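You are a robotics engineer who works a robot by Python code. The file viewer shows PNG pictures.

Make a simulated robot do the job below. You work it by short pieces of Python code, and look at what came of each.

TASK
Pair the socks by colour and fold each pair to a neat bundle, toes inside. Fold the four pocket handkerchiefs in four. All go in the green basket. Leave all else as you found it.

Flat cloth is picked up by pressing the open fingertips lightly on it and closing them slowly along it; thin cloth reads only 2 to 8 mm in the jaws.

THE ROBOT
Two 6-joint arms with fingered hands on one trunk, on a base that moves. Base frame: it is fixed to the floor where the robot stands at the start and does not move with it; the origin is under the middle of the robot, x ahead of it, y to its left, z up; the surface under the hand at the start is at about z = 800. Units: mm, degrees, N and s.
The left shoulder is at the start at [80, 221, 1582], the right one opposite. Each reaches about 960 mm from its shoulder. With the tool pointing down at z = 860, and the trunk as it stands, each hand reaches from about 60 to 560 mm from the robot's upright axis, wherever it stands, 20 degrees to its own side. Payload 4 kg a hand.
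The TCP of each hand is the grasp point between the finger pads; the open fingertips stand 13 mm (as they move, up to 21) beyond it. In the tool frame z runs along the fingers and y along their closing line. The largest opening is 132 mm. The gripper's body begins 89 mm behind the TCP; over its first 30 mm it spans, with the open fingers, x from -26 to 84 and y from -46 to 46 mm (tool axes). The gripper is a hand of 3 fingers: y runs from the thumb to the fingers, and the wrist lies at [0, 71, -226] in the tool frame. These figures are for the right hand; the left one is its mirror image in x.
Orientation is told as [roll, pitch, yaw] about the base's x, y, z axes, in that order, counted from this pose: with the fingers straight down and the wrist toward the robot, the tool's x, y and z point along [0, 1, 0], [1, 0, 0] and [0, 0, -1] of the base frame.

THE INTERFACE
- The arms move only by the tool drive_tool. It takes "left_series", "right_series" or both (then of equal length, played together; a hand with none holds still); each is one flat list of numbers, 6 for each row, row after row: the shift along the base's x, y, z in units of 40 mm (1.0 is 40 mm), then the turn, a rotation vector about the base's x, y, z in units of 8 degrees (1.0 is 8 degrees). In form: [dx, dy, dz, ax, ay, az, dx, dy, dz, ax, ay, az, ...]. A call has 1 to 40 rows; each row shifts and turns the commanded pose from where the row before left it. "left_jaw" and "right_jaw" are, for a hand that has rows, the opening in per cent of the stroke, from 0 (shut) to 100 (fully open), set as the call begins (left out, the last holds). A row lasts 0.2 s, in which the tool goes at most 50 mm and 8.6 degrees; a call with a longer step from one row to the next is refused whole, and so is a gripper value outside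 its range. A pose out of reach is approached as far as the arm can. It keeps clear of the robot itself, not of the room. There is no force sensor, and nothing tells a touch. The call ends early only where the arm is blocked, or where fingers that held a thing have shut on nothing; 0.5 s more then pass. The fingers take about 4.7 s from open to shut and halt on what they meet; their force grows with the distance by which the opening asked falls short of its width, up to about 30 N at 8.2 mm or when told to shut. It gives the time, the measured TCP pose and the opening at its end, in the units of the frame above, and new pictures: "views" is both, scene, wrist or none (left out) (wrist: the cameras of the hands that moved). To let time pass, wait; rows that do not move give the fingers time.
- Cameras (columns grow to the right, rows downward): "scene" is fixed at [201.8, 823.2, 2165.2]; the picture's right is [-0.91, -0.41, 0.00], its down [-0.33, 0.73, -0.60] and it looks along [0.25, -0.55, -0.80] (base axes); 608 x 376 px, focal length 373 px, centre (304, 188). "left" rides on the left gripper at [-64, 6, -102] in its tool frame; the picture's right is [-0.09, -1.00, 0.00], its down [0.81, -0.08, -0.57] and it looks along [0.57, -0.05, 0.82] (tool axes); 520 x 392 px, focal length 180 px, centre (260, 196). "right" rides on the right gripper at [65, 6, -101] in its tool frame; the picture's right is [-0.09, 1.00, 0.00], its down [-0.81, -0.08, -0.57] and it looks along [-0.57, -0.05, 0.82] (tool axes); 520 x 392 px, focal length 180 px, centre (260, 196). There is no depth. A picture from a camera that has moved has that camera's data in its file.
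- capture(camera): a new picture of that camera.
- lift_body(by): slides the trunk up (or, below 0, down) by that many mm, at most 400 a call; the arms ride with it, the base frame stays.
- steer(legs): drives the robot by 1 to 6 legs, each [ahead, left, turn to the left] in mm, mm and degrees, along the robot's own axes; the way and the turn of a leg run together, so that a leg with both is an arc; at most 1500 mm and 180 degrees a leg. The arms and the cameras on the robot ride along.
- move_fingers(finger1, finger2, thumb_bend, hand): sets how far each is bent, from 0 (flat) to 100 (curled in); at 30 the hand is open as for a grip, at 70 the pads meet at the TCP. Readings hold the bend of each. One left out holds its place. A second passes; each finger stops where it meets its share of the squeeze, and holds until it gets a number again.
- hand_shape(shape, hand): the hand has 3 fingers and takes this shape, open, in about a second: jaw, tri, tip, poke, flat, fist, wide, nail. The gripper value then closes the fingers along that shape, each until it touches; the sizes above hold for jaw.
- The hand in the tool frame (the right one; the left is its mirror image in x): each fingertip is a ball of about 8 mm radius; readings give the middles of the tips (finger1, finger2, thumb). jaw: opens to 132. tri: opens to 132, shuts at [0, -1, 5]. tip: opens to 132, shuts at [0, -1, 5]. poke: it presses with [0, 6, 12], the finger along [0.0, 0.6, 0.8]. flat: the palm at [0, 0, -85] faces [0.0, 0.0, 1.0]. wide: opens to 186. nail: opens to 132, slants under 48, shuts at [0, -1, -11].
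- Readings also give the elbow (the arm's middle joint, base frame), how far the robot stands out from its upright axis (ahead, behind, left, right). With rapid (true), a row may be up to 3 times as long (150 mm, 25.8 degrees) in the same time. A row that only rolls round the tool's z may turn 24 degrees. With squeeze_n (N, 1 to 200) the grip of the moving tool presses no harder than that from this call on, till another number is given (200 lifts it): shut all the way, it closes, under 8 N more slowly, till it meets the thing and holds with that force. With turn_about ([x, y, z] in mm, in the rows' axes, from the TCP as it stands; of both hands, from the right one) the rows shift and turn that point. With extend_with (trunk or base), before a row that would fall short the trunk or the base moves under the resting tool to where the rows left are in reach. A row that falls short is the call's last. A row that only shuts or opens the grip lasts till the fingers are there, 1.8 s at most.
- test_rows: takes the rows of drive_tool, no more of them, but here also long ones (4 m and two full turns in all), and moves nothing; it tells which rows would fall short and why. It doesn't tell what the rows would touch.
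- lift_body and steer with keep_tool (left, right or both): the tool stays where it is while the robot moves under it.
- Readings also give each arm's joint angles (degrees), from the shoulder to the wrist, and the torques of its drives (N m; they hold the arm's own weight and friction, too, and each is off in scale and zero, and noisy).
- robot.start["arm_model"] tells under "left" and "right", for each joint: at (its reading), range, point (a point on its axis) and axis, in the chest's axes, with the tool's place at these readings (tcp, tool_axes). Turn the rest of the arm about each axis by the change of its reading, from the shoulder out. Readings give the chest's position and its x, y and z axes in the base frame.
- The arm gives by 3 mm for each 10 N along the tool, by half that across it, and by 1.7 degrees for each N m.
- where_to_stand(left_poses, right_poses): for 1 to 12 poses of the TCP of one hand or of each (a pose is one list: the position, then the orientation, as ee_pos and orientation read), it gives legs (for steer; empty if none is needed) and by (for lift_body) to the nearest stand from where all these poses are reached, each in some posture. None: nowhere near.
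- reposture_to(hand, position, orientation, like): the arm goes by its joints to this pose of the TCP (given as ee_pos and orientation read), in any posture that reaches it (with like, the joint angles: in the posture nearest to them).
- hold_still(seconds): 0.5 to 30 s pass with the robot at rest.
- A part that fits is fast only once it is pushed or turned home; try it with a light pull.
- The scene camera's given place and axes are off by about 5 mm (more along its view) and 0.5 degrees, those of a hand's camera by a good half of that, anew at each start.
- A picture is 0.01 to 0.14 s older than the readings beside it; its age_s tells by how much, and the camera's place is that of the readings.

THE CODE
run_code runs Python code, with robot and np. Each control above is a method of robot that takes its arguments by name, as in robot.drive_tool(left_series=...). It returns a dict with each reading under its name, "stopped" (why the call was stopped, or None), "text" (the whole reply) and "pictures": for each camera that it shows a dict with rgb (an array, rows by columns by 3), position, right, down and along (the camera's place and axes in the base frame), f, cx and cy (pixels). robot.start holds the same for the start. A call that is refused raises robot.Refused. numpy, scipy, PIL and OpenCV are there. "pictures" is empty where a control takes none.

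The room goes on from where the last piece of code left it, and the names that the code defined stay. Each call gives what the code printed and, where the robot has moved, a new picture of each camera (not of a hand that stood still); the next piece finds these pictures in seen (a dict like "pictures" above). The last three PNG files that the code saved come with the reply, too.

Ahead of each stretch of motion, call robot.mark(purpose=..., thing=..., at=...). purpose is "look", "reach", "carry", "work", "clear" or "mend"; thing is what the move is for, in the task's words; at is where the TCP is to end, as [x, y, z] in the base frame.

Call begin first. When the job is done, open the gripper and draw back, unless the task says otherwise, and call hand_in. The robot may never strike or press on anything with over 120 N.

Request:
begin()

```text
The code runs in /workdir/runs/start0.
time_s: 0.0
left_ee_pos: [440.3, 590.4, 989.7]
left_orientation: [0.1, 0.0, 0.1]
left_gripper_width: 131.9
left_shape: jaw
left_bend: [30.0, 30.0, 30.0]
left_fingertips: [[-12.6, 73.9, 5.6], [11.6, 73.8, 5.6], [0.3, -75.3, 4.0]]
left_joint angles: [42.0, 34.0, 0.0, 48.0, -27.0, -111.8, -45.6]
left_joint torques: [-1.31, 18.43, 0.12, 6.41, -0.35, -0.35, 0.06]
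left_elbow: [259.0, 382.0, 1292.0]
right_ee_pos: [613.8, -296.7, 986.5]
right_orientation: [0.1, 0.1, 0.1]
right_gripper_width: 131.9
right_shape: jaw
right_bend: [30.0, 30.0, 30.0]
right_fingertips: [[12.2, 73.8, 4.7], [-12.2, 73.5, 4.2], [-0.2, -75.2, 4.2]]
right_joint angles: [5.8, 42.0, 0.0, 35.1, -4.7, -116.8, -6.2]
right_joint torques: [-0.04, 19.3, -0.06, 4.42, 0.0, -0.56, -0.04]
right_elbow: [358.1, -249.0, 1329.0]
trunk travel left (down, up): [-834.0, 6.0]
robot x, y, heading: [0.6, 1.8, -0.1]
stands out: [740.0, 290.0, 640.0, 340.0]
chest position: [4.6, -19.7, 1583.7]
chest axes: [[1.0, 0.0001, -0.0029], [0.0, 0.9999, 0.0125], [0.0029, -0.0125, 0.9999]]
at 0 s; pictures: scene, right, left
```

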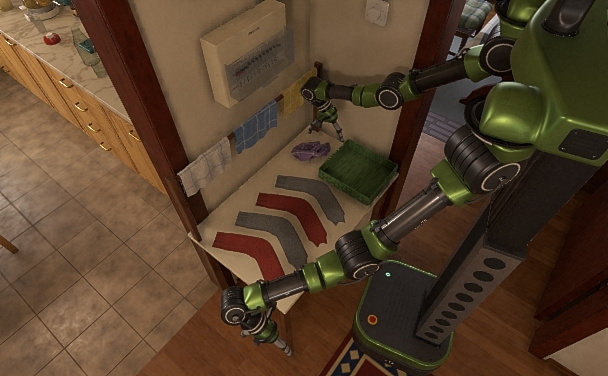

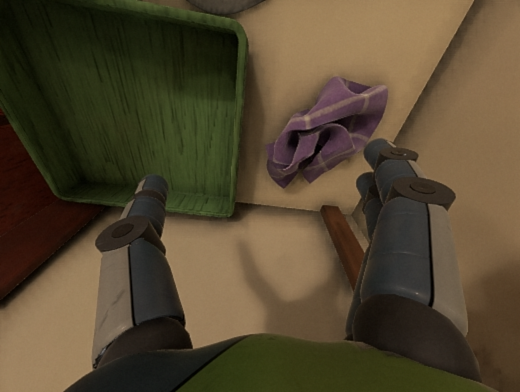

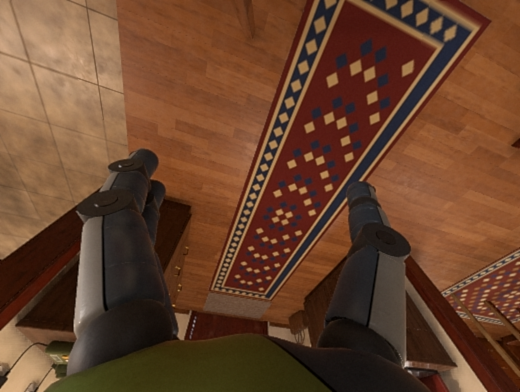

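```python
from PIL import Image
import cv2, json
print(robot.start.keys())
print(robot.start['arm_model'])
P=robot.start['pictures']
for k,v in P.items():
    print(k,{a:(b if a!='rgb' else b.shape) for a,b in v.items()})
def save(img,name,scale=1,box=None):
    a=np.asarray(img)
    if box: a=a[box[1]:box[3],box[0]:box[2]]
    if scale!=1: a=cv2.resize(a,None,fx=scale,fy=scale,interpolation=cv2.INTER_CUBIC)
    Image.fromarray(a).save(name)
caps=[robot.capture(camera='scene') for i in range(6)]
print(caps[0].keys())
avg=np.mean([c['pictures']['scene']['rgb'].astype(float) for c in caps],axis=0).astype(np.uint8)
save(avg,'a.png',5,(160,50,420,310))
save(P['right']['rgb'],'b.png',2.5)
```

```text
dict_keys(['stopped', 'text', 'time_s', 'left_ee_pos', 'left_orientation', 'left_gripper_width', 'left_shape', 'left_bend', 'left_fingertips', 'left_joint angles', 'left_joint torques', 'left_elbow', 'right_ee_pos', 'right_orientation', 'right_gripper_width', 'right_shape', 'right_bend', 'right_fingertips', 'right_joint angles', 'right_joint torques', 'right_elbow', 'trunk travel left (down, up)', 'robot x, y, heading', 'stands out', 'chest position', 'chest axes', 'pictures', 'arm_model'])
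{'left': {'at': [41.98, 34.04, 0.0, 48.0, -26.97, -111.8, -45.55], 'range': [[-107.0, 107.0], [-66.0, 124.0], [0.0, 0.0], [2.0, 147.0], [-164.0, 164.0], [-115.0, 115.0], [-172.0, 172.0]], 'point': [[75.1, 241.8, 99.1], [75.4, 240.5, -4.5], [122.5, 281.4, -98.1], [255.6, 398.3, -295.4], [332.5, 466.6, -348.8], [503.8, 620.2, -382.5], [459.1, 618.9, -436.3]], 'axis': [[-0.0029, 0.0125, 0.9999], [0.6688, -0.7434, 0.0112], [0.0, 0.0, 0.0], [0.6688, -0.7434, 0.0112], [-0.7367, -0.6606, 0.1447], [0.5506, -0.7101, -0.4387], [0.638, 0.0192, 0.7698]], 'slides': [False, False, False, False, False, False, False], 'tcp': [434.5, 614.8, -608.4], 'tool_axes': [[-0.0014, 0.9997, -0.0238], [1.0, 0.0015, 0.0062], [0.0062, -0.0238, -0.9997]]}, 'right': {'at': [5.81, 42.02, 0.0, 35.14, -4.73, -116.78, -6.25], 'range': [[-107.0, 107.0], [-66.0, 124.0], [0.0, 0.0], [2.0, 147.0], [-164.0, 164.0], [-115.0, 115.0], [-172.0, 172.0]], 'point': [[75.0, -199.8, 104.6], [75.4, -201.1, 1.0], [150.5, -209.8, -82.2], [353.9, -232.5, -251.0], [451.8, -243.2, -311.9], [677.6, -266.8, -362.6], [632.8, -268.1, -416.4]], 'axis': [[0.0029, -0.0125, -0.9999], [-0.1012, -0.9948, 0.0121], [0.0, 0.0, 0.0], [-0.1012, -0.9948, 0.0121], [0.9706, -0.1014, -0.2181], [-0.0829, -0.9923, 0.0925], [-0.639, -0.0183, -0.769]], 'slides': [False, False, False, False, False, False, False], 'tcp': [608.0, -272.1, -588.5], 'tool_axes': [[-0.0009, 0.9997, -0.0231], [1.0, 0.001, 0.0049], [0.0049, -0.0231, -0.9997]]}}
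scene {'position': array([ 201.8,  823.2, 2165.2]), 'right': array([-0.9124, -0.4093,  0.    ]), 'down': array([-0.3271,  0.7291, -0.6012]), 'along': array([ 0.2461, -0.5485, -0.7991]), 'f': 373.0, 'cx': 304.0, 'cy': 188.0, 'age_s': 0.088, 'rgb': (376, 608, 3)}
right {'position': array([ 620.3, -232.3, 1088.4]), 'right': array([ 0.9958, -0.0916, -0.0018]), 'down': array([-0.074 , -0.8161,  0.573 ]), 'along': array([-0.0539, -0.5704, -0.8195]), 'f': 180.0, 'cx': 260.0, 'cy': 196.0, 'age_s': 0.092, 'rgb': (392, 520, 3)}
left {'position': array([ 445.6,  526.9, 1090.5]), 'right': array([-9.956e-01, -9.460e-02, -2.000e-04]), 'down': array([-0.0773,  0.8132,  0.5769]), 'along': array([-0.0544,  0.5743, -0.8168]), 'f': 180.0, 'cx': 260.0, 'cy': 196.0, 'age_s': 0.093, 'rgb': (392, 520, 3)}
dict_keys(['stopped', 'text', 'taken', 'pictures'])
at 0 s; pictures: a.png, b.png
```

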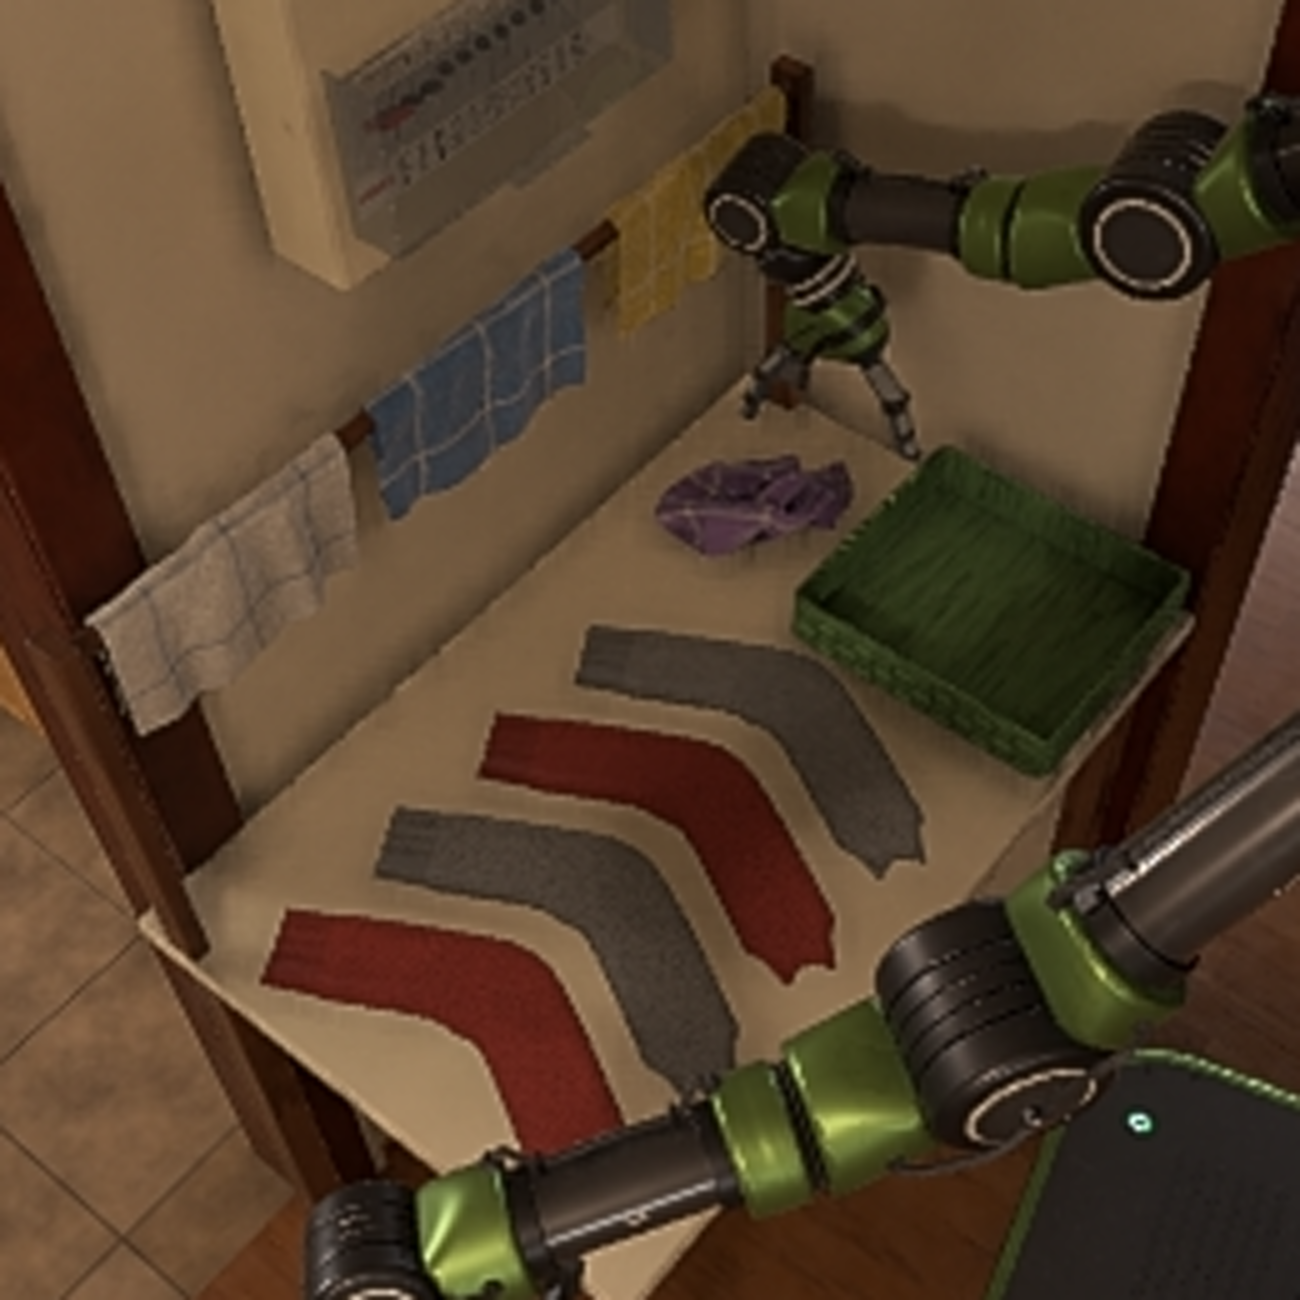

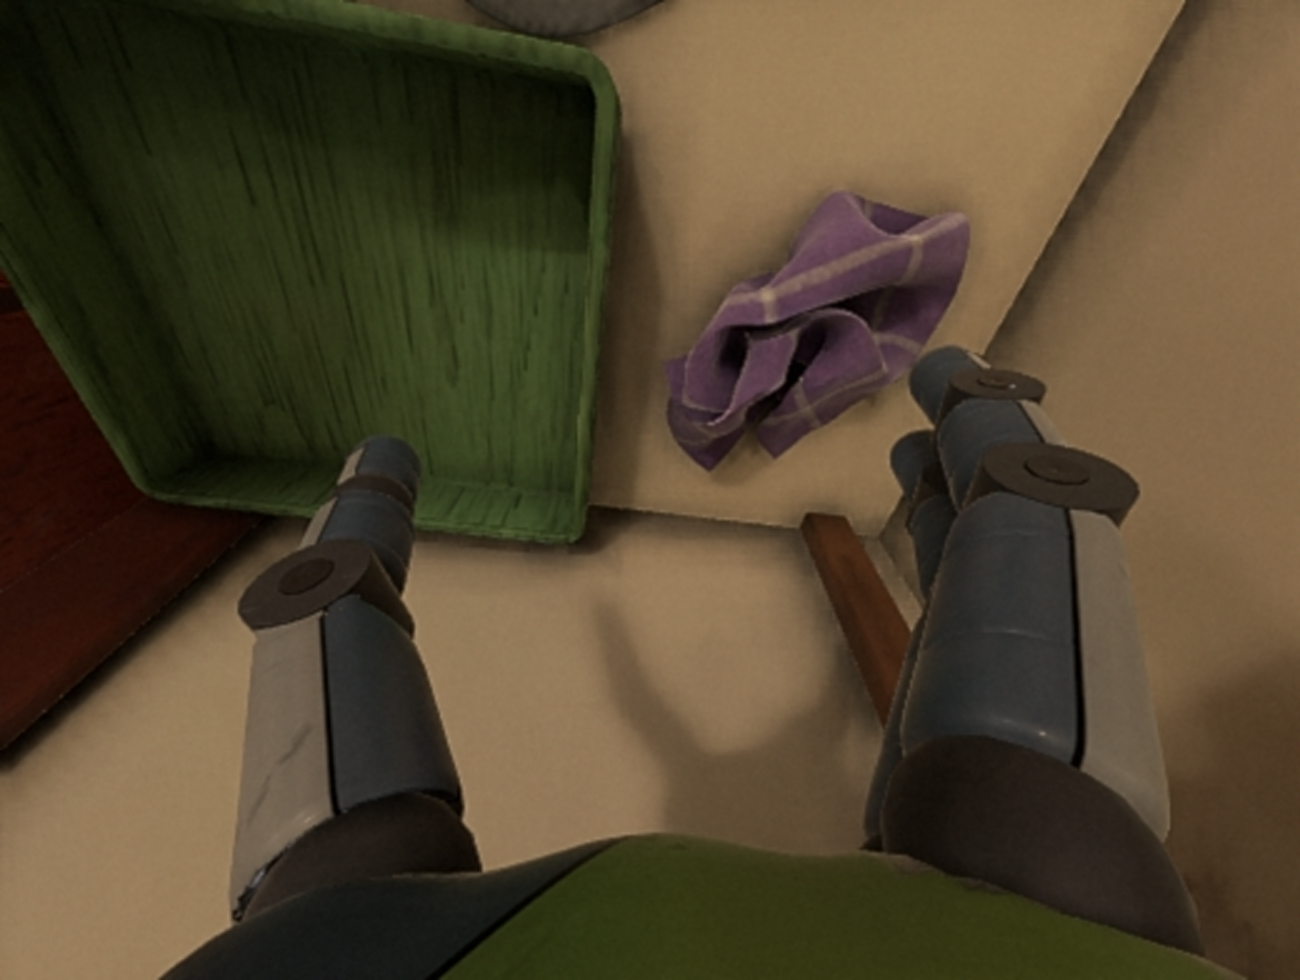

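```python
def ray(c,u,v):
    d=np.array(c['along'])+np.array(c['right'])*(u-c['cx'])/c['f']+np.array(c['down'])*(v-c['cy'])/c['f']
    return np.array(c['position'],float),d/np.linalg.norm(d)
def onz(c,u,v,z=800):
    o,d=ray(c,u,v); return o+d*(z-o[2])/d[2]
def onx(c,u,v,x):
    o,d=ray(c,u,v); return o+d*(x-o[0])/d[0]
def proj(c,p):
    q=np.asarray(p,float)-np.array(c['position'])
    z=q@np.array(c['along'])
    return np.stack([c['cx']+c['f']*(q@np.array(c['right']))/z,c['cy']+c['f']*(q@np.array(c['down']))/z],-1),z
def tri(obs):
    A=np.zeros((3,3));b=np.zeros(3)
    for c,u,v in obs:
        o,d=ray(c,u,v);M=np.eye(3)-np.outer(d,d);A+=M;b+=M@o
    p=np.linalg.solve(A,b)
    err=[np.linalg.norm(np.cross(p-ray(*ob)[0],ray(*ob)[1])) for ob in obs]
    return p,err
def ortho(c,name=None,xr=(250,900),yr=(-550,550),z=800,s=1.3,grid=50,gain=1.4,rgb=None):
    # picture: up = +x, left = +y
    W=int((yr[1]-yr[0])*s);H=int((xr[1]-xr[0])*s)
    yy=yr[1]-(np.arange(W)+.5)/s; xx=xr[1]-(np.arange(H)+.5)/s
    Y,X=np.meshgrid(yy,xx)
    uv,d=proj(c,np.stack([X,Y,np.full_like(X,z)],-1))
    uv[d<=0]=-100
    im=c['rgb'] if rgb is None else rgb
    o=cv2.remap(np.ascontiguousarray(im),(uv[...,0]-.5).astype(np.float32),(uv[...,1]-.5).astype(np.float32),cv2.INTER_CUBIC)
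    o=np.clip(o.astype(float)*gain,0,255).astype(np.uint8)
    if grid:
        g=o.copy()
        for x in range(int(np.ceil(xr[0]/grid))*grid,int(xr[1])+1,grid):
            r=int((xr[1]-x)*s);cv2.line(g,(0,r),(W,r),(0,255,255),1);cv2.putText(o,str(x),(2,r-2),0,.45,(255,255,255),1);cv2.putText(g,str(x),(2,r-2),0,.45,(255,255,255),1)
        for y in range(int(np.ceil(yr[0]/grid))*grid,int(yr[1])+1,grid):
            r=int((yr[1]-y)*s);cv2.line(g,(r,0),(r,H),(0,255,255),1);cv2.putText(o,str(y),(r+2,12),0,.45,(255,255,255),1);cv2.putText(g,str(y),(r+2,12),0,.45,(255,255,255),1)
        o=cv2.addWeighted(o,.75,g,.25,0)
    if name: Image.fromarray(o).save(name)
    return o
S0=dict(P['scene']);S0['rgb']=avg
ortho(S0,'a.png');ortho(P['right'],'b.png',xr=(250,900),yr=(-600,0),s=1.6)
save(avg,'c.png',2.4)
```

```text
at 0 s; pictures: a.png, b.png, c.png
```

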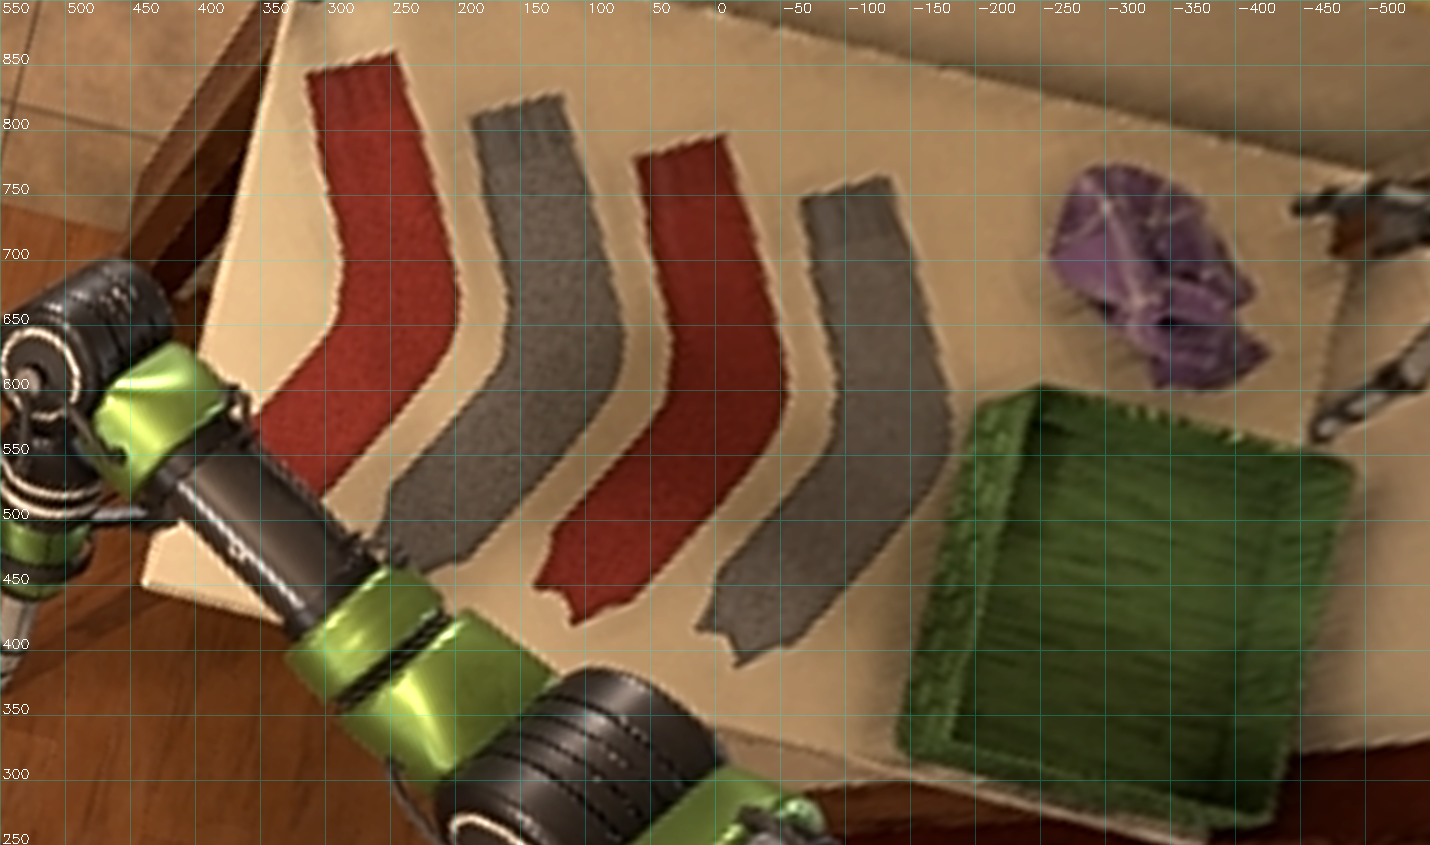

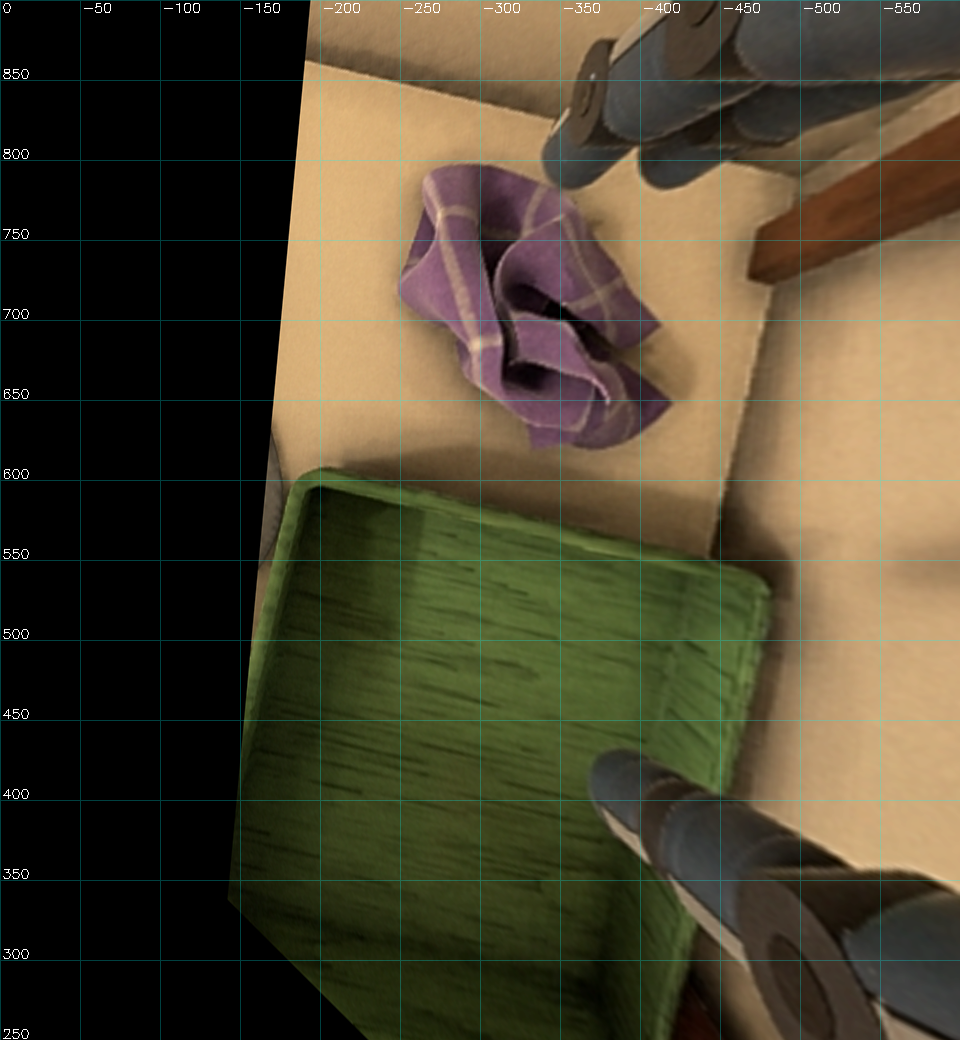

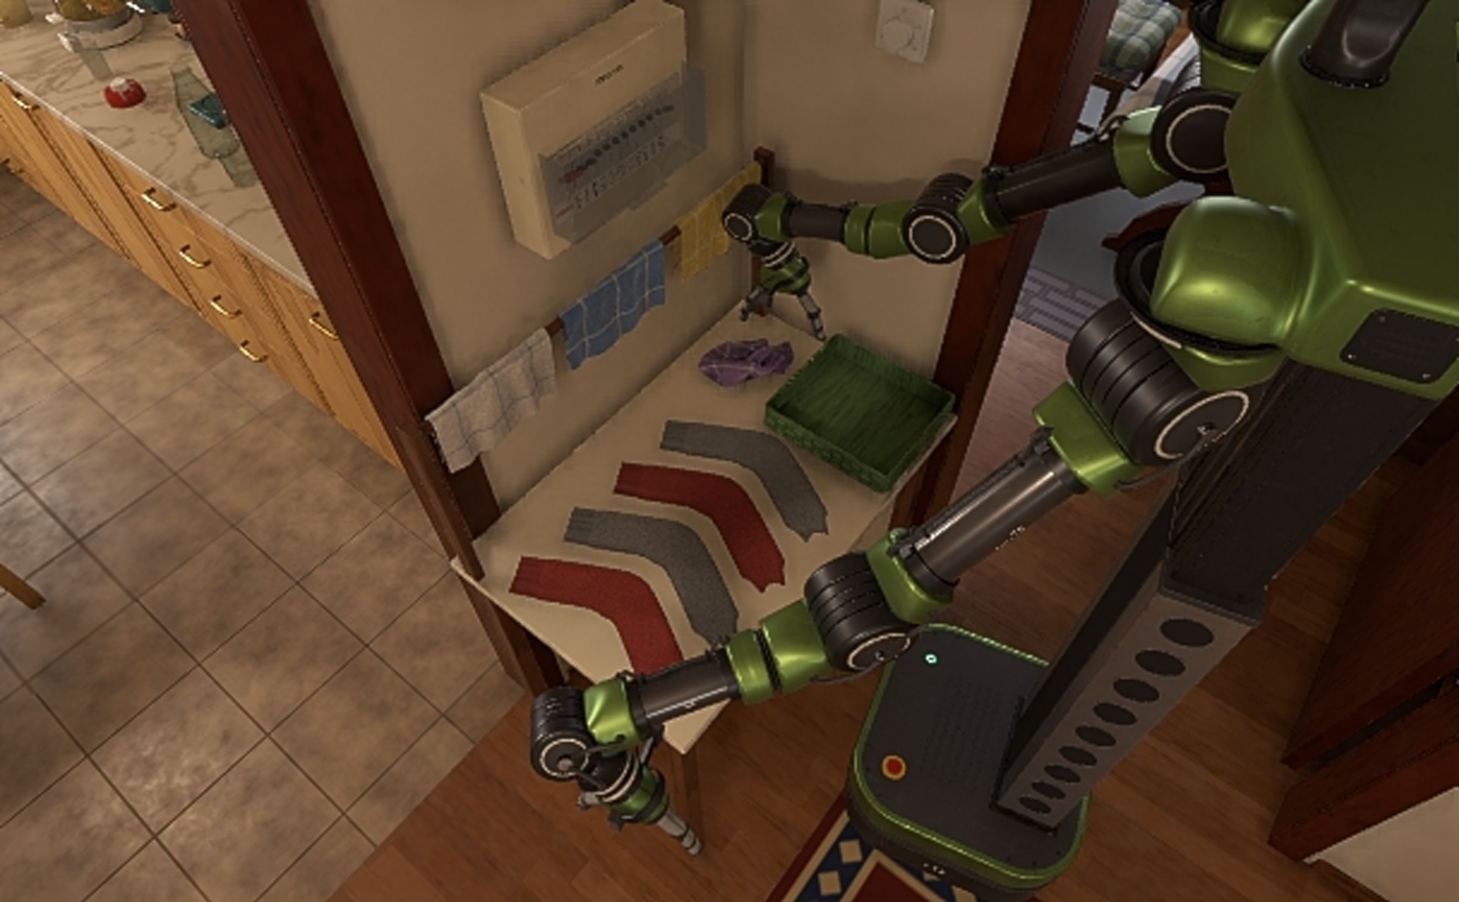

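```python
from scipy.spatial.transform import Rotation as Rot
TH=np.radians(-13.7)
RT=np.array([[np.cos(TH),-np.sin(TH),0],[np.sin(TH),np.cos(TH),0],[0,0,1]])  # table->base
def T2B(p): return np.asarray(p,float)@RT.T
def B2T(p): return np.asarray(p,float)@RT
def camT(c):
    d=dict(c)
    for k in ('position','right','down','along'): d[k]=B2T(c[k])
    return d
ST=camT(S0);RC=camT(P['right'])
def a5(u,v): return 160+u/5,50+v/5
print('post base',onz(ST,*a5(790,405)),onz(RC,805/2.5,518/2.5),onz(RC,845/2.5,516/2.5))
print('left post base',onz(ST,*a5(200,955)))
for nm,uv in dict(FL=(685/2.4,752/2.4),BL=a5(140,925),FR=a5(1195,620)).items(): print(nm,onz(ST,*uv))
for U in (820,835,850):
    print(U)
    for nm,uv in dict(posttop=(790,68),wl=(87,622),wr=(335,435),wbl=(140,735),wbr=(357,550),bl=(368,405),br=(578,250),bbl=(392,520),bbr=(585,382),yl=(610,208),yr=(780,90),ybl=(622,338)).items():
        print('  ',nm,onx(ST,*a5(*uv),U).round())
def vert(c,name,U=830,vr=(-400,650),zr=(750,1600),s=1.2):
    W=int((vr[1]-vr[0])*s);H=int((zr[1]-zr[0])*s)
    Y,Z=np.meshgrid(vr[1]-(np.arange(W)+.5)/s,zr[1]-(np.arange(H)+.5)/s)
    uv,d=proj(c,np.stack([np.full_like(Y,U),Y,Z],-1));uv[d<=0]=-100
    o=cv2.remap(np.ascontiguousarray(c['rgb']),(uv[...,0]-.5).astype(np.float32),(uv[...,1]-.5).astype(np.float32),cv2.INTER_CUBIC)
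    o=np.clip(o*1.4,0,255).astype(np.uint8);g=o.copy()
    for z in range(int(np.ceil(zr[0]/50))*50,zr[1]+1,50):
        r=int((zr[1]-z)*s);cv2.line(g,(0,r),(W,r),(0,255,255),1)
        for i in (o,g):cv2.putText(i,str(z),(2,r-2),0,.45,(255,255,255),1)
    for y in range(int(np.ceil(vr[0]/50))*50,vr[1]+1,50):
        r=int((vr[1]-y)*s);cv2.line(g,(r,0),(r,H),(0,255,255),1)
        for i in (o,g):cv2.putText(i,str(y),(r+2,12),0,.45,(255,255,255),1)
    Image.fromarray(cv2.addWeighted(o,.75,g,.25,0)).save(name)
vert(ST,'a.png')
ortho(ST,'b.png',xr=(280,920),yr=(-380,600),s=1.4)
ortho(ST,'c.png',xr=(-450,600),yr=(-600,700),z=250,s=0.9,grid=100)
```

```text
post base [ 800.88307272 -299.16131345  800.        ] [ 816.11813849 -287.15057931  800.        ] [ 847.58932803 -280.33210585  800.        ]
left post base [802.81398356 517.52604455 800.        ]
FL [333.19450198 531.13816477 800.        ]
BL [863.62375472 528.85346025 800.        ]
FR [ 328.67948377 -303.26473887  800.        ]
820
   posttop [ 820. -305. 1191.]
   wl [ 820.  486. 1193.]
   wr [ 820.  254. 1185.]
   wbl [ 820.  483. 1060.]
   wbr [ 820.  258. 1062.]
   bl [ 820.  219. 1188.]
   br [ 820.  -19. 1177.]
   bbl [ 820.  219. 1062.]
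   bbr [ 820.  -15. 1035.]
   yl [ 820.  -61. 1193.]
   yr [ 820. -291. 1176.]
   ybl [ 820.  -66. 1049.]
835
   posttop [ 835. -326. 1173.]
   wl [ 835.  479. 1176.]
   wr [ 835.  243. 1167.]
   wbl [ 835.  476. 1039.]
   wbr [ 835.  248. 1041.]
   bl [ 835.  207. 1171.]
   br [ 835.  -35. 1159.]
   bbl [ 835.  207. 1042.]
   bbr [ 835.  -31. 1015.]
   yl [ 835.  -77. 1175.]
   yr [ 835. -312. 1158.]
   ybl [ 835.  -83. 1029.]
850
   posttop [ 850. -348. 1155.]
   wl [ 850.  473. 1158.]
   wr [ 850.  232. 1149.]
   wbl [ 850.  469. 1019.]
   wbr [ 850.  237. 1021.]
   bl [ 850.  196. 1153.]
   br [ 850.  -51. 1141.]
   bbl [ 850.  196. 1022.]
   bbr [850. -47. 994.]
   yl [ 850.  -94. 1158.]
   yr [ 850. -333. 1140.]
   ybl [ 850. -100. 1008.]
at 0 s; pictures: a.png, b.png, c.png
```

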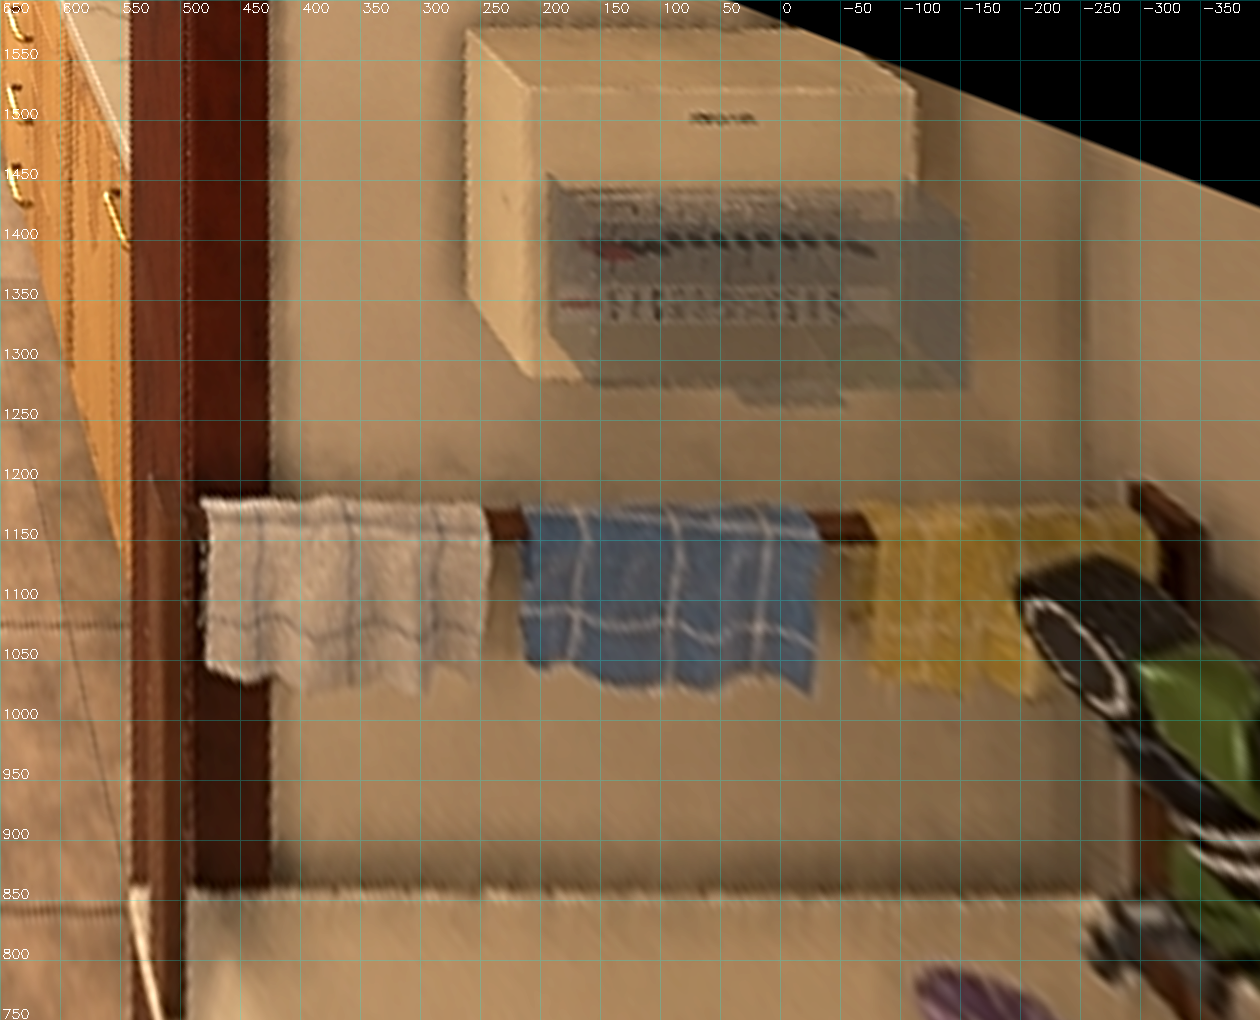

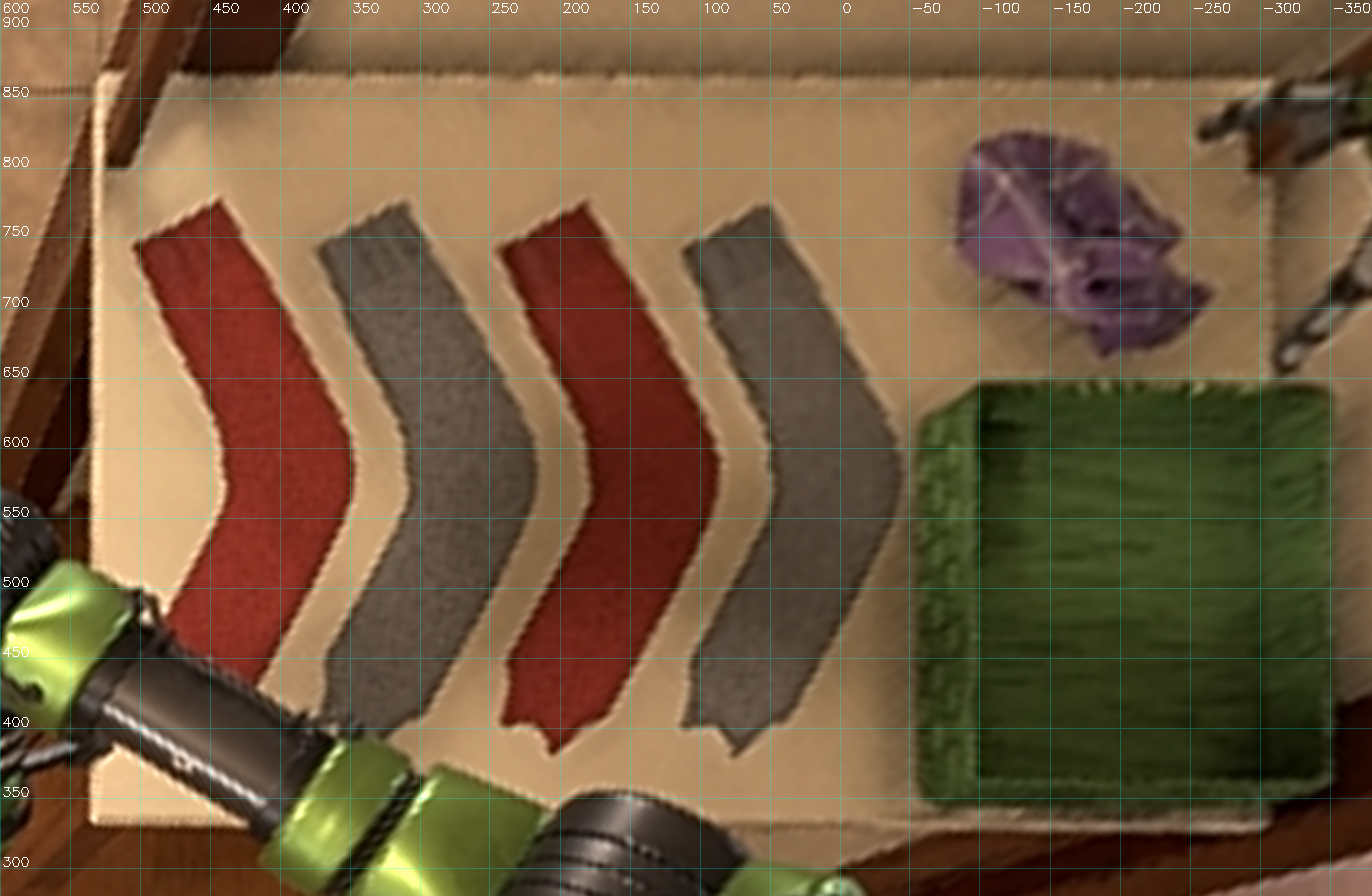

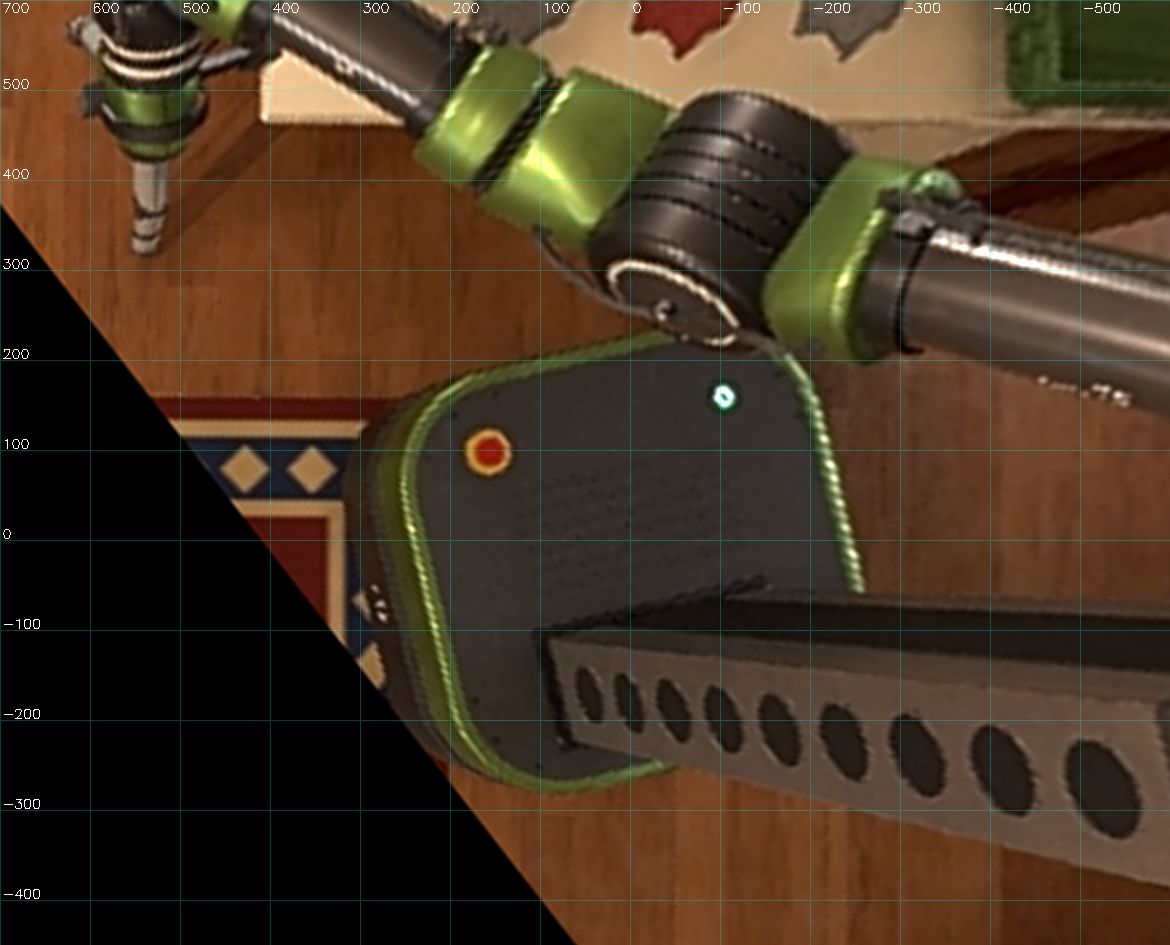

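```python
from scipy.optimize import least_squares
AM=robot.start['arm_model']
R0=np.array([[0,1,0],[1,0,0],[0,0,-1.]]).T
def ori2R(o): return Rot.from_euler('xyz',o,degrees=True).as_matrix()@R0
def R2ori(R): return Rot.from_matrix(R@R0.T).as_euler('xyz',degrees=True)
def rv(a,t):
    K=np.array([[0,-a[2],a[1]],[a[2],0,-a[0]],[-a[1],a[0],0]]);return np.eye(3)+np.sin(t)*K+(1-np.cos(t))*K@K
def fk(h,q,full=False):
    m=AM[h];R=np.eye(3);t=np.zeros(3);pts=[];axs=[]
    for i in range(7):
        p=np.array(m['point'][i]);a=np.array(m['axis'][i]);pts.append(R@p+t);axs.append(R@a)
        if i==2: continue
        Ri=rv(a/np.linalg.norm(a),np.radians(q[i]-m['at'][i]))
        t=R@(p-Ri@p)+t;R=R@Ri
    out=(R@np.array(m['tcp'])+t,R@np.array(m['tool_axes']).T)
    return out+(np.array(pts),np.array(axs)) if full else out
IDX=[0,1,3,4,5,6]
def ik(h,p,R,q0,it=40):
    q=np.array(q0,float);rg=np.array(AM[h]['range'],float)
    for k in range(it):
        pp,RR,pts,axs=fk(h,q,True)
        e=np.r_[p-pp,200*Rot.from_matrix(R@RR.T).as_rotvec()]
        if np.linalg.norm(e)<0.3:break
        J=np.array([np.r_[np.cross(axs[i],pp-pts[i]),200*axs[i]] for i in IDX]).T
        dq=np.degrees(J.T@np.linalg.solve(J@J.T+25*np.eye(6),e))
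        dq*=min(1,25/np.abs(dq).max())
        q[IDX]+=dq;q=np.clip(q,rg[:,0],rg[:,1])
    return q,np.linalg.norm(e)
def margin(h,q):
    rg=np.array(AM[h]['range'],float);return np.min(np.minimum(q-rg[:,0],rg[:,1]-q)[IDX])
# reach map: pointing down, chest frame, different trunk heights / yaws (right arm)
for dz in (0,-150,-250,-330):
    print('trunk',dz)
    for yaw in (-135,-90,-45,0,45,90,135):
        line=''
        for y in (-400,-200,0,150):
            ok=[]
            for x in range(150,900,25):
                p=np.array([x,y,815-(1584+dz)])
                q,e=ik('right',p,ori2R([0,0,yaw]),[0,40,0,50,-yaw*0.4,-80,yaw*0.8*-1*-1])
                if e>1: q,e=ik('right',p,ori2R([0,0,yaw]),[0,40,0,50,yaw*0.4,-80,-yaw*0.8])
                if e<1 and margin('right',q)>2: ok.append(x)
            line+=f' y={y}:{(min(ok),max(ok)) if ok else None}'
        print('  yaw',yaw,line)
for yaw in (-135,-90,-45,0,45,90,135):
    print(yaw,[ik('right',np.array([450,-150,-550]),ori2R([0,0,yaw]),[0,40,0,50,0,-80,s*yaw*0.8])[0].round() for s in (1,-1)])
```

```text
trunk 0
  yaw -135  y=-400:(150, 525) y=-200:(150, 575) y=0:(150, 575) y=150:(150, 475)
  yaw -90  y=-400:(150, 450) y=-200:(150, 525) y=0:(150, 525) y=150:(150, 450)
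  yaw -45  y=-400:(150, 425) y=-200:(150, 475) y=0:(150, 475) y=150:(150, 375)
  yaw 0  y=-400:(150, 425) y=-200:(150, 475) y=0:(150, 425) y=150:(150, 300)
  yaw 45  y=-400:(150, 475) y=-200:(150, 475) y=0:(150, 425) y=150:(150, 275)
  yaw 90  y=-400:(150, 525) y=-200:(150, 525) y=0:(150, 450) y=150:(150, 275)
  yaw 135  y=-400:(150, 575) y=-200:(150, 575) y=0:(150, 525) y=150:(150, 375)
trunk -150
  yaw -135  y=-400:(175, 675) y=-200:(150, 725) y=0:(150, 700) y=150:(150, 625)
  yaw -90  y=-400:(450, 600) y=-200:(150, 675) y=0:(150, 650) y=150:(150, 600)
  yaw -45  y=-400:(575, 575) y=-200:(575, 625) y=0:(150, 600) y=150:(150, 550)
  yaw 0  y=-400:(575, 575) y=-200:(600, 600) y=0:(150, 575) y=150:(150, 475)
  yaw 45  y=-400:(150, 600) y=-200:(575, 625) y=0:(575, 575) y=150:(475, 475)
  yaw 90  y=-400:(150, 650) y=-200:(150, 675) y=0:(450, 600) y=150:(425, 500)
  yaw 135  y=-400:(150, 700) y=-200:(150, 725) y=0:(175, 675) y=150:(225, 575)
trunk -250
  yaw -135  y=-400:(300, 725) y=-200:(150, 775) y=0:(150, 750) y=150:(150, 700)
  yaw -90  y=-400:(600, 675) y=-200:(375, 725) y=0:(150, 700) y=150:(150, 650)
  yaw -45  y=-400:None y=-200:(675, 675) y=0:(150, 650) y=150:(150, 600)
  yaw 0  y=-400:None y=-200:None y=0:None y=150:None
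  yaw 45  y=-400:(150, 650) y=-200:(675, 675) y=0:None y=150:None
  yaw 90  y=-400:(150, 700) y=-200:(450, 725) y=0:(600, 675) y=150:(550, 575)
  yaw 135  y=-400:(150, 750) y=-200:(150, 775) y=0:(300, 725) y=150:(375, 625)
trunk -330
  yaw -135  y=-400:(425, 750) y=-200:(325, 800) y=0:(375, 775) y=150:(150, 725)
  yaw -90  y=-400:(675, 700) y=-200:(600, 750) y=0:(225, 750) y=150:(150, 700)
  yaw -45  y=-400:None y=-200:None y=0:(150, 675) y=150:(150, 625)
  yaw 0  y=-400:None y=-200:None y=0:None y=150:None
  yaw 45  y=-400:(675, 675) y=-200:None y=0:None y=150:None
  yaw 90  y=-400:(225, 750) y=-200:(625, 750) y=0:(675, 700) y=150:None
  yaw 135  y=-400:(350, 775) y=-200:(325, 800) y=0:(425, 750) y=150:(475, 675)
-135 [array([  -1.,   -3.,    0.,  111.,   28.,  -78., -172.]), array([ -1.,  -8.,   0., 113.,  28., -75., 136.])]
-90 [array([   2.,   -1.,    0.,  105.,   42., -103.,   98.]), array([   2.,   -1.,    0.,  105.,   42., -103.,   98.])]
-45 [array([  -0.,    7.,    0.,   97.,   37., -115.,   62.]), array([  -0.,    7.,    0.,   97.,   37., -115.,   62.])]
0 [array([  -6.,   11.,    0.,   98.,    9., -115.,   12.]), array([  -6.,   11.,    0.,   98.,    9., -115.,   12.])]
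45 [array([ -15.,    9.,    0.,   96.,  -28., -115.,  -46.]), array([ -15.,    9.,    0.,   96.,  -28., -115.,  -46.])]
90 [array([ -19.,    2.,    0.,  102.,  -41., -113.,  -85.]), array([ -19.,    2.,    0.,  102.,  -41., -113.,  -85.])]
135 [array([-16.,   2.,   0., 107., -34., -88., 172.]), array([ -18.,   -6.,    0.,  111.,  -34.,  -85., -120.])]
at 0 s; pictures: none, as the robot has not moved
```

```python
ST8={'r':robot.start}
def Rz(a): return Rot.from_euler('z',a,degrees=True).as_matrix()
def Ry(a): return Rot.from_euler('y',a,degrees=True).as_matrix()
def Rx(a): return Rot.from_euler('x',a,degrees=True).as_matrix()
def O(yaw=0,pitch=0,roll=0):
    # table-frame orientation: spin about the fingers by yaw, then lean fingers forward (+u) by pitch, then toward +v by roll
    return Rx(roll)@Ry(-pitch)@Rz(yaw)@R0
def pose(h,r=None):
    r=r or ST8['r']; return B2T(r[h+'_ee_pos']),RT.T@ori2R(r[h+'_orientation'])
def chest(r=None):
    r=r or ST8['r']; return B2T(r['chest position']),RT.T@np.array(r['chest axes']).T
def stand(u,v,dz,hd=0): return np.array([u,v,1584+dz]),Rz(hd)
def ikT(h,p,R,ch,q0=None):
    cp,cR=ch;pp=cR.T@(np.asarray(p,float)-cp);RR=cR.T@R
    if q0 is not None: return ik(h,pp,RR,q0)
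    best=None
    for s in ([0,30,0,60,40,-90,90],[0,30,0,60,-40,-90,-90],[0,30,0,60,0,-90,0],[0,30,0,60,20,-70,150],[0,30,0,60,-20,-70,-150]):
        q,e=ik(h,pp,RR,s)
        sc=e-0.01*margin(h,q)
        if best is None or sc<best[0]:best=(sc,q,e)
    return best[1],best[2]
def armpts(h,q,ch):
    cp,cR=ch;p,R,pts,_=fk(h,q,True)
    return np.array([pts[1],pts[3],pts[5],pts[6],p-R[:,2]*100,p])@cR.T+cp
def dense(P,n=12): return np.concatenate([np.linspace(P[i],P[i+1],n) for i in range(len(P)-1)])
def armdist(ql,qr,ch):
    a=dense(armpts('left',ql,ch));b=dense(armpts('right',qr,ch))
    return np.min(np.linalg.norm(a[:,None]-b[None],axis=2))
for st in [(130,280,-100),(130,280,-150),(170,280,-100),(170,240,-100)]:
    ch=stand(*st);print(st)
    for nm,v,far in (('1',455,'left'),('3',195,'left'),('2',325,'left'),('4',65,'left'),('2',325,'right'),('4',65,'right')):
        for z in (815,900):
            if far=='left':
                ql,el=ikT('left',[735,v,z],O(114),ch);qr,er=ikT('right',[450,v,z],O(-111),ch)
            else:
                ql,el=ikT('left',[450,v,z],O(69),ch);qr,er=ikT('right',[735,v,z],O(-66),ch)
            print('  ',nm,far,z,ql.round(),round(el),qr.round(),round(er),'d',round(armdist(ql,qr,ch)))
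```

```text
(130, 280, -100)
   1 left 815 [  1.  21.   0.  57.  39. -66. 101.] 0 [-55.   1.   0.  84.  13. -46. 161.] 0 d 153
   1 left 900 [  0.  19.   0.  76.  36. -79. 111.] 0 [-55.   0.   0.  99.  11. -60. 164.] 0 d 108
   3 left 815 [-27.  39.   0.  27.  38. -40. 117.] 0 [-14. -23.   0. 105.  37. -62. 113.] 0 d 248
   3 left 900 [-27.  30.   0.  57.  28. -58. 132.] 0 [-14. -24.   0. 120.  34. -73. 122.] 0 d 216
   2 left 815 [-14.  25.   0.  52.  37. -56. 112.] 0 [-40. -14.   0.  98.  24. -50. 142.] 0 d 200
   2 left 900 [-14.  21.   0.  71.  32. -69. 123.] 0 [-40. -15.   0. 113.  21. -64. 148.] 0 d 166
   4 left 815 [-38.  38.   0.  35.  18. -37. 144.] 55 [ 19. -22.   0. 104.  41. -83.  87.] 0 d 257
   4 left 900 [-38.  49.   0.  23.  28. -39. 135.] 7 [ 19. -23.   0. 119.  41. -94.  96.] 0 d 258
   2 right 815 [-25. -12.   0.  97.  40. -84.  90.] 0 [-19.  40.   0.  27.  41. -76.  71.] 18 d 243
   2 right 900 [-25. -13.   0. 112.  39. -95.  99.] 0 [-18.  36.   0.  47.  41. -88.  81.] 0 d 212
   4 right 815 [-55.  16.   0.  65.  37. -62. 112.] 0 [  7.  41.   0.  23.  34. -88.  50.] 0 d 187
   4 right 900 [-55.  14.   0.  82.  33. -74. 121.] 0 [   8.   31.    0.   56.   36. -107.   63.] 0 d 103
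(130, 280, -150)
   1 left 815 [  0.  19.   0.  69.  37. -74. 107.] 0 [-55.   0.   0.  93.  11. -54. 163.] 0 d 125
   1 left 900 [  0.  19.   0.  83.  36. -85. 116.] 0 [-55.   1.   0. 107.  10. -68. 166.] 0 d 91
   3 left 815 [-27.  32.   0.  48.  30. -52. 128.] 0 [-14. -24.   0. 114.  35. -69. 119.] 0 d 226
   3 left 900 [-27.  30.   0.  67.  26. -66. 137.] 0 [-14. -24.   0. 128.  33. -81. 127.] 0 d 206
   2 left 815 [-14.  22.   0.  64.  34. -64. 119.] 0 [-40. -15.   0. 108.  22. -58. 146.] 0 d 177
   2 left 900 [-14.  22.   0.  79.  31. -76. 127.] 0 [-40. -14.   0. 121.  20. -72. 151.] 0 d 154
   4 left 815 [-38.  57.   0.   2.  33. -27. 129.] 35 [ 19. -23.   0. 113.  41. -89.  92.] 0 d 268
   4 left 900 [-38.  46.   0.  37.  23. -50. 142.] 0 [  19.  -23.    0.  127.   41. -100.  101.] 0 d 249
   2 right 815 [-25. -13.   0. 106.  39. -91.  95.] 0 [-19.  40.   0.  35.  41. -82.  75.] 0 d 229
   2 right 900 [ -25.  -12.    0.  120.   40. -101.  105.] 0 [-18.  35.   0.  58.  41. -96.  87.] 0 d 193
   4 right 815 [-55.  14.   0.  76.  34. -69. 118.] 0 [   8.   32.    0.   47.   35. -101.   59.] 0 d 126
   4 right 900 [-55.  14.   0.  90.  32. -81. 126.] 0 [   8.   30.    0.   66.   38. -114.   69.] 0 d 72
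(170, 280, -100)
   1 left 815 [  1.  14.   0.  68.  38. -69. 103.] 0 [-61.  -2.   0.  88.   8. -45. 168.] 0 d 143
   1 left 900 [  0.  12.   0.  85.  36. -81. 113.] 0 [-60.  -3.   0. 103.   7. -60. 170.] 0 d 101
   3 left 815 [-29.  27.   0.  47.  32. -46. 126.] 0 [-17. -28.   0. 108.  37. -58. 115.] 0 d 239
   3 left 900 [-29.  23.   0.  68.  26. -61. 137.] 0 [-17. -30.   0. 124.  33. -70. 123.] 0 d 218
   2 left 815 [-15.  17.   0.  64.  35. -58. 116.] 0 [-46. -18.   0. 102.  20. -48. 148.] 0 d 193
   2 left 900 [-15.  15.   0.  81.  31. -71. 126.] 0 [-46. -19.   0. 117.  17. -61. 154.] 0 d 166
   4 left 815 [-40.  52.   0.   2.  34. -22. 128.] 40 [ 23. -27.   0. 108.  41. -84.  83.] 0 d 273
   4 left 900 [-40.  40.   0.  40.  23. -46. 143.] 0 [ 23. -29.   0. 123.  41. -94.  91.] 0 d 256
   2 right 815 [-28. -17.   0. 102.  40. -81.  92.] 0 [-20.  34.   0.  35.  42. -77.  73.] 0 d 242
   2 right 900 [-29. -19.   0. 117.  39. -92. 101.] 0 [-20.  28.   0.  61.  41. -92.  86.] 0 d 205
   4 right 815 [-59.  12.   0.  70.  35. -61. 117.] 0 [  8.  27.   0.  47.  34. -97.  55.] 0 d 143
   4 right 900 [-59.  10.   0.  87.  32. -73. 125.] 0 [   8.   23.    0.   69.   36. -111.   65.] 0 d 85
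(170, 240, -100)
   1 left 815 [  6.  14.   0.  68.  39. -72.  99.] 0 [-63.   3.   0.  81.   6. -45. 172.] 0 d 126
   1 left 900 [  5.  12.   0.  84.  37. -84. 109.] 0 [-63.   2.   0.  97.   5. -59. 172.] 6 d 81
   3 left 815 [-25.  23.   0.  54.  33. -50. 124.] 0 [-28. -26.   0. 107.  32. -53. 126.] 0 d 226
   3 left 900 [-25.  20.   0.  73.  27. -64. 134.] 0 [-28. -28.   0. 123.  28. -65. 134.] 0 d 204
   2 left 815 [-11.  15.   0.  66.  36. -62. 112.] 0 [-52. -13.   0.  98.  16. -47. 156.] 0 d 178
   2 left 900 [-11.  13.   0.  83.  33. -74. 122.] 0 [-52. -14.   0. 113.  13. -60. 160.] 0 d 146
   4 left 815 [-37.  53.   0.   2.  47. -23. 112.] 7 [ 11. -29.   0. 109.  41. -76.  91.] 0 d 281
   4 left 900 [-37.  33.   0.  52.  23. -52. 142.] 0 [ 11. -31.   0. 124.  40. -86. 100.] 0 d 245
   2 right 815 [-20. -20.   0. 104.  39. -86.  86.] 0 [-24.  41.   0.  23.  44. -71.  72.] 0 d 260
   2 right 900 [-20. -21.   0. 119.  40. -97.  95.] 0 [-24.  31.   0.  56.  41. -88.  88.] 0 d 223
   4 right 815 [-56.   6.   0.  78.  36. -64. 115.] 0 [  4.  26.   0.  49.  36. -95.  59.] 0 d 154
   4 right 900 [-56.   5.   0.  93.  32. -76. 124.] 0 [   4.   22.    0.   70.   38. -109.   69.] 0 d 102
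at 0 s; pictures: none, as the robot has not moved
```

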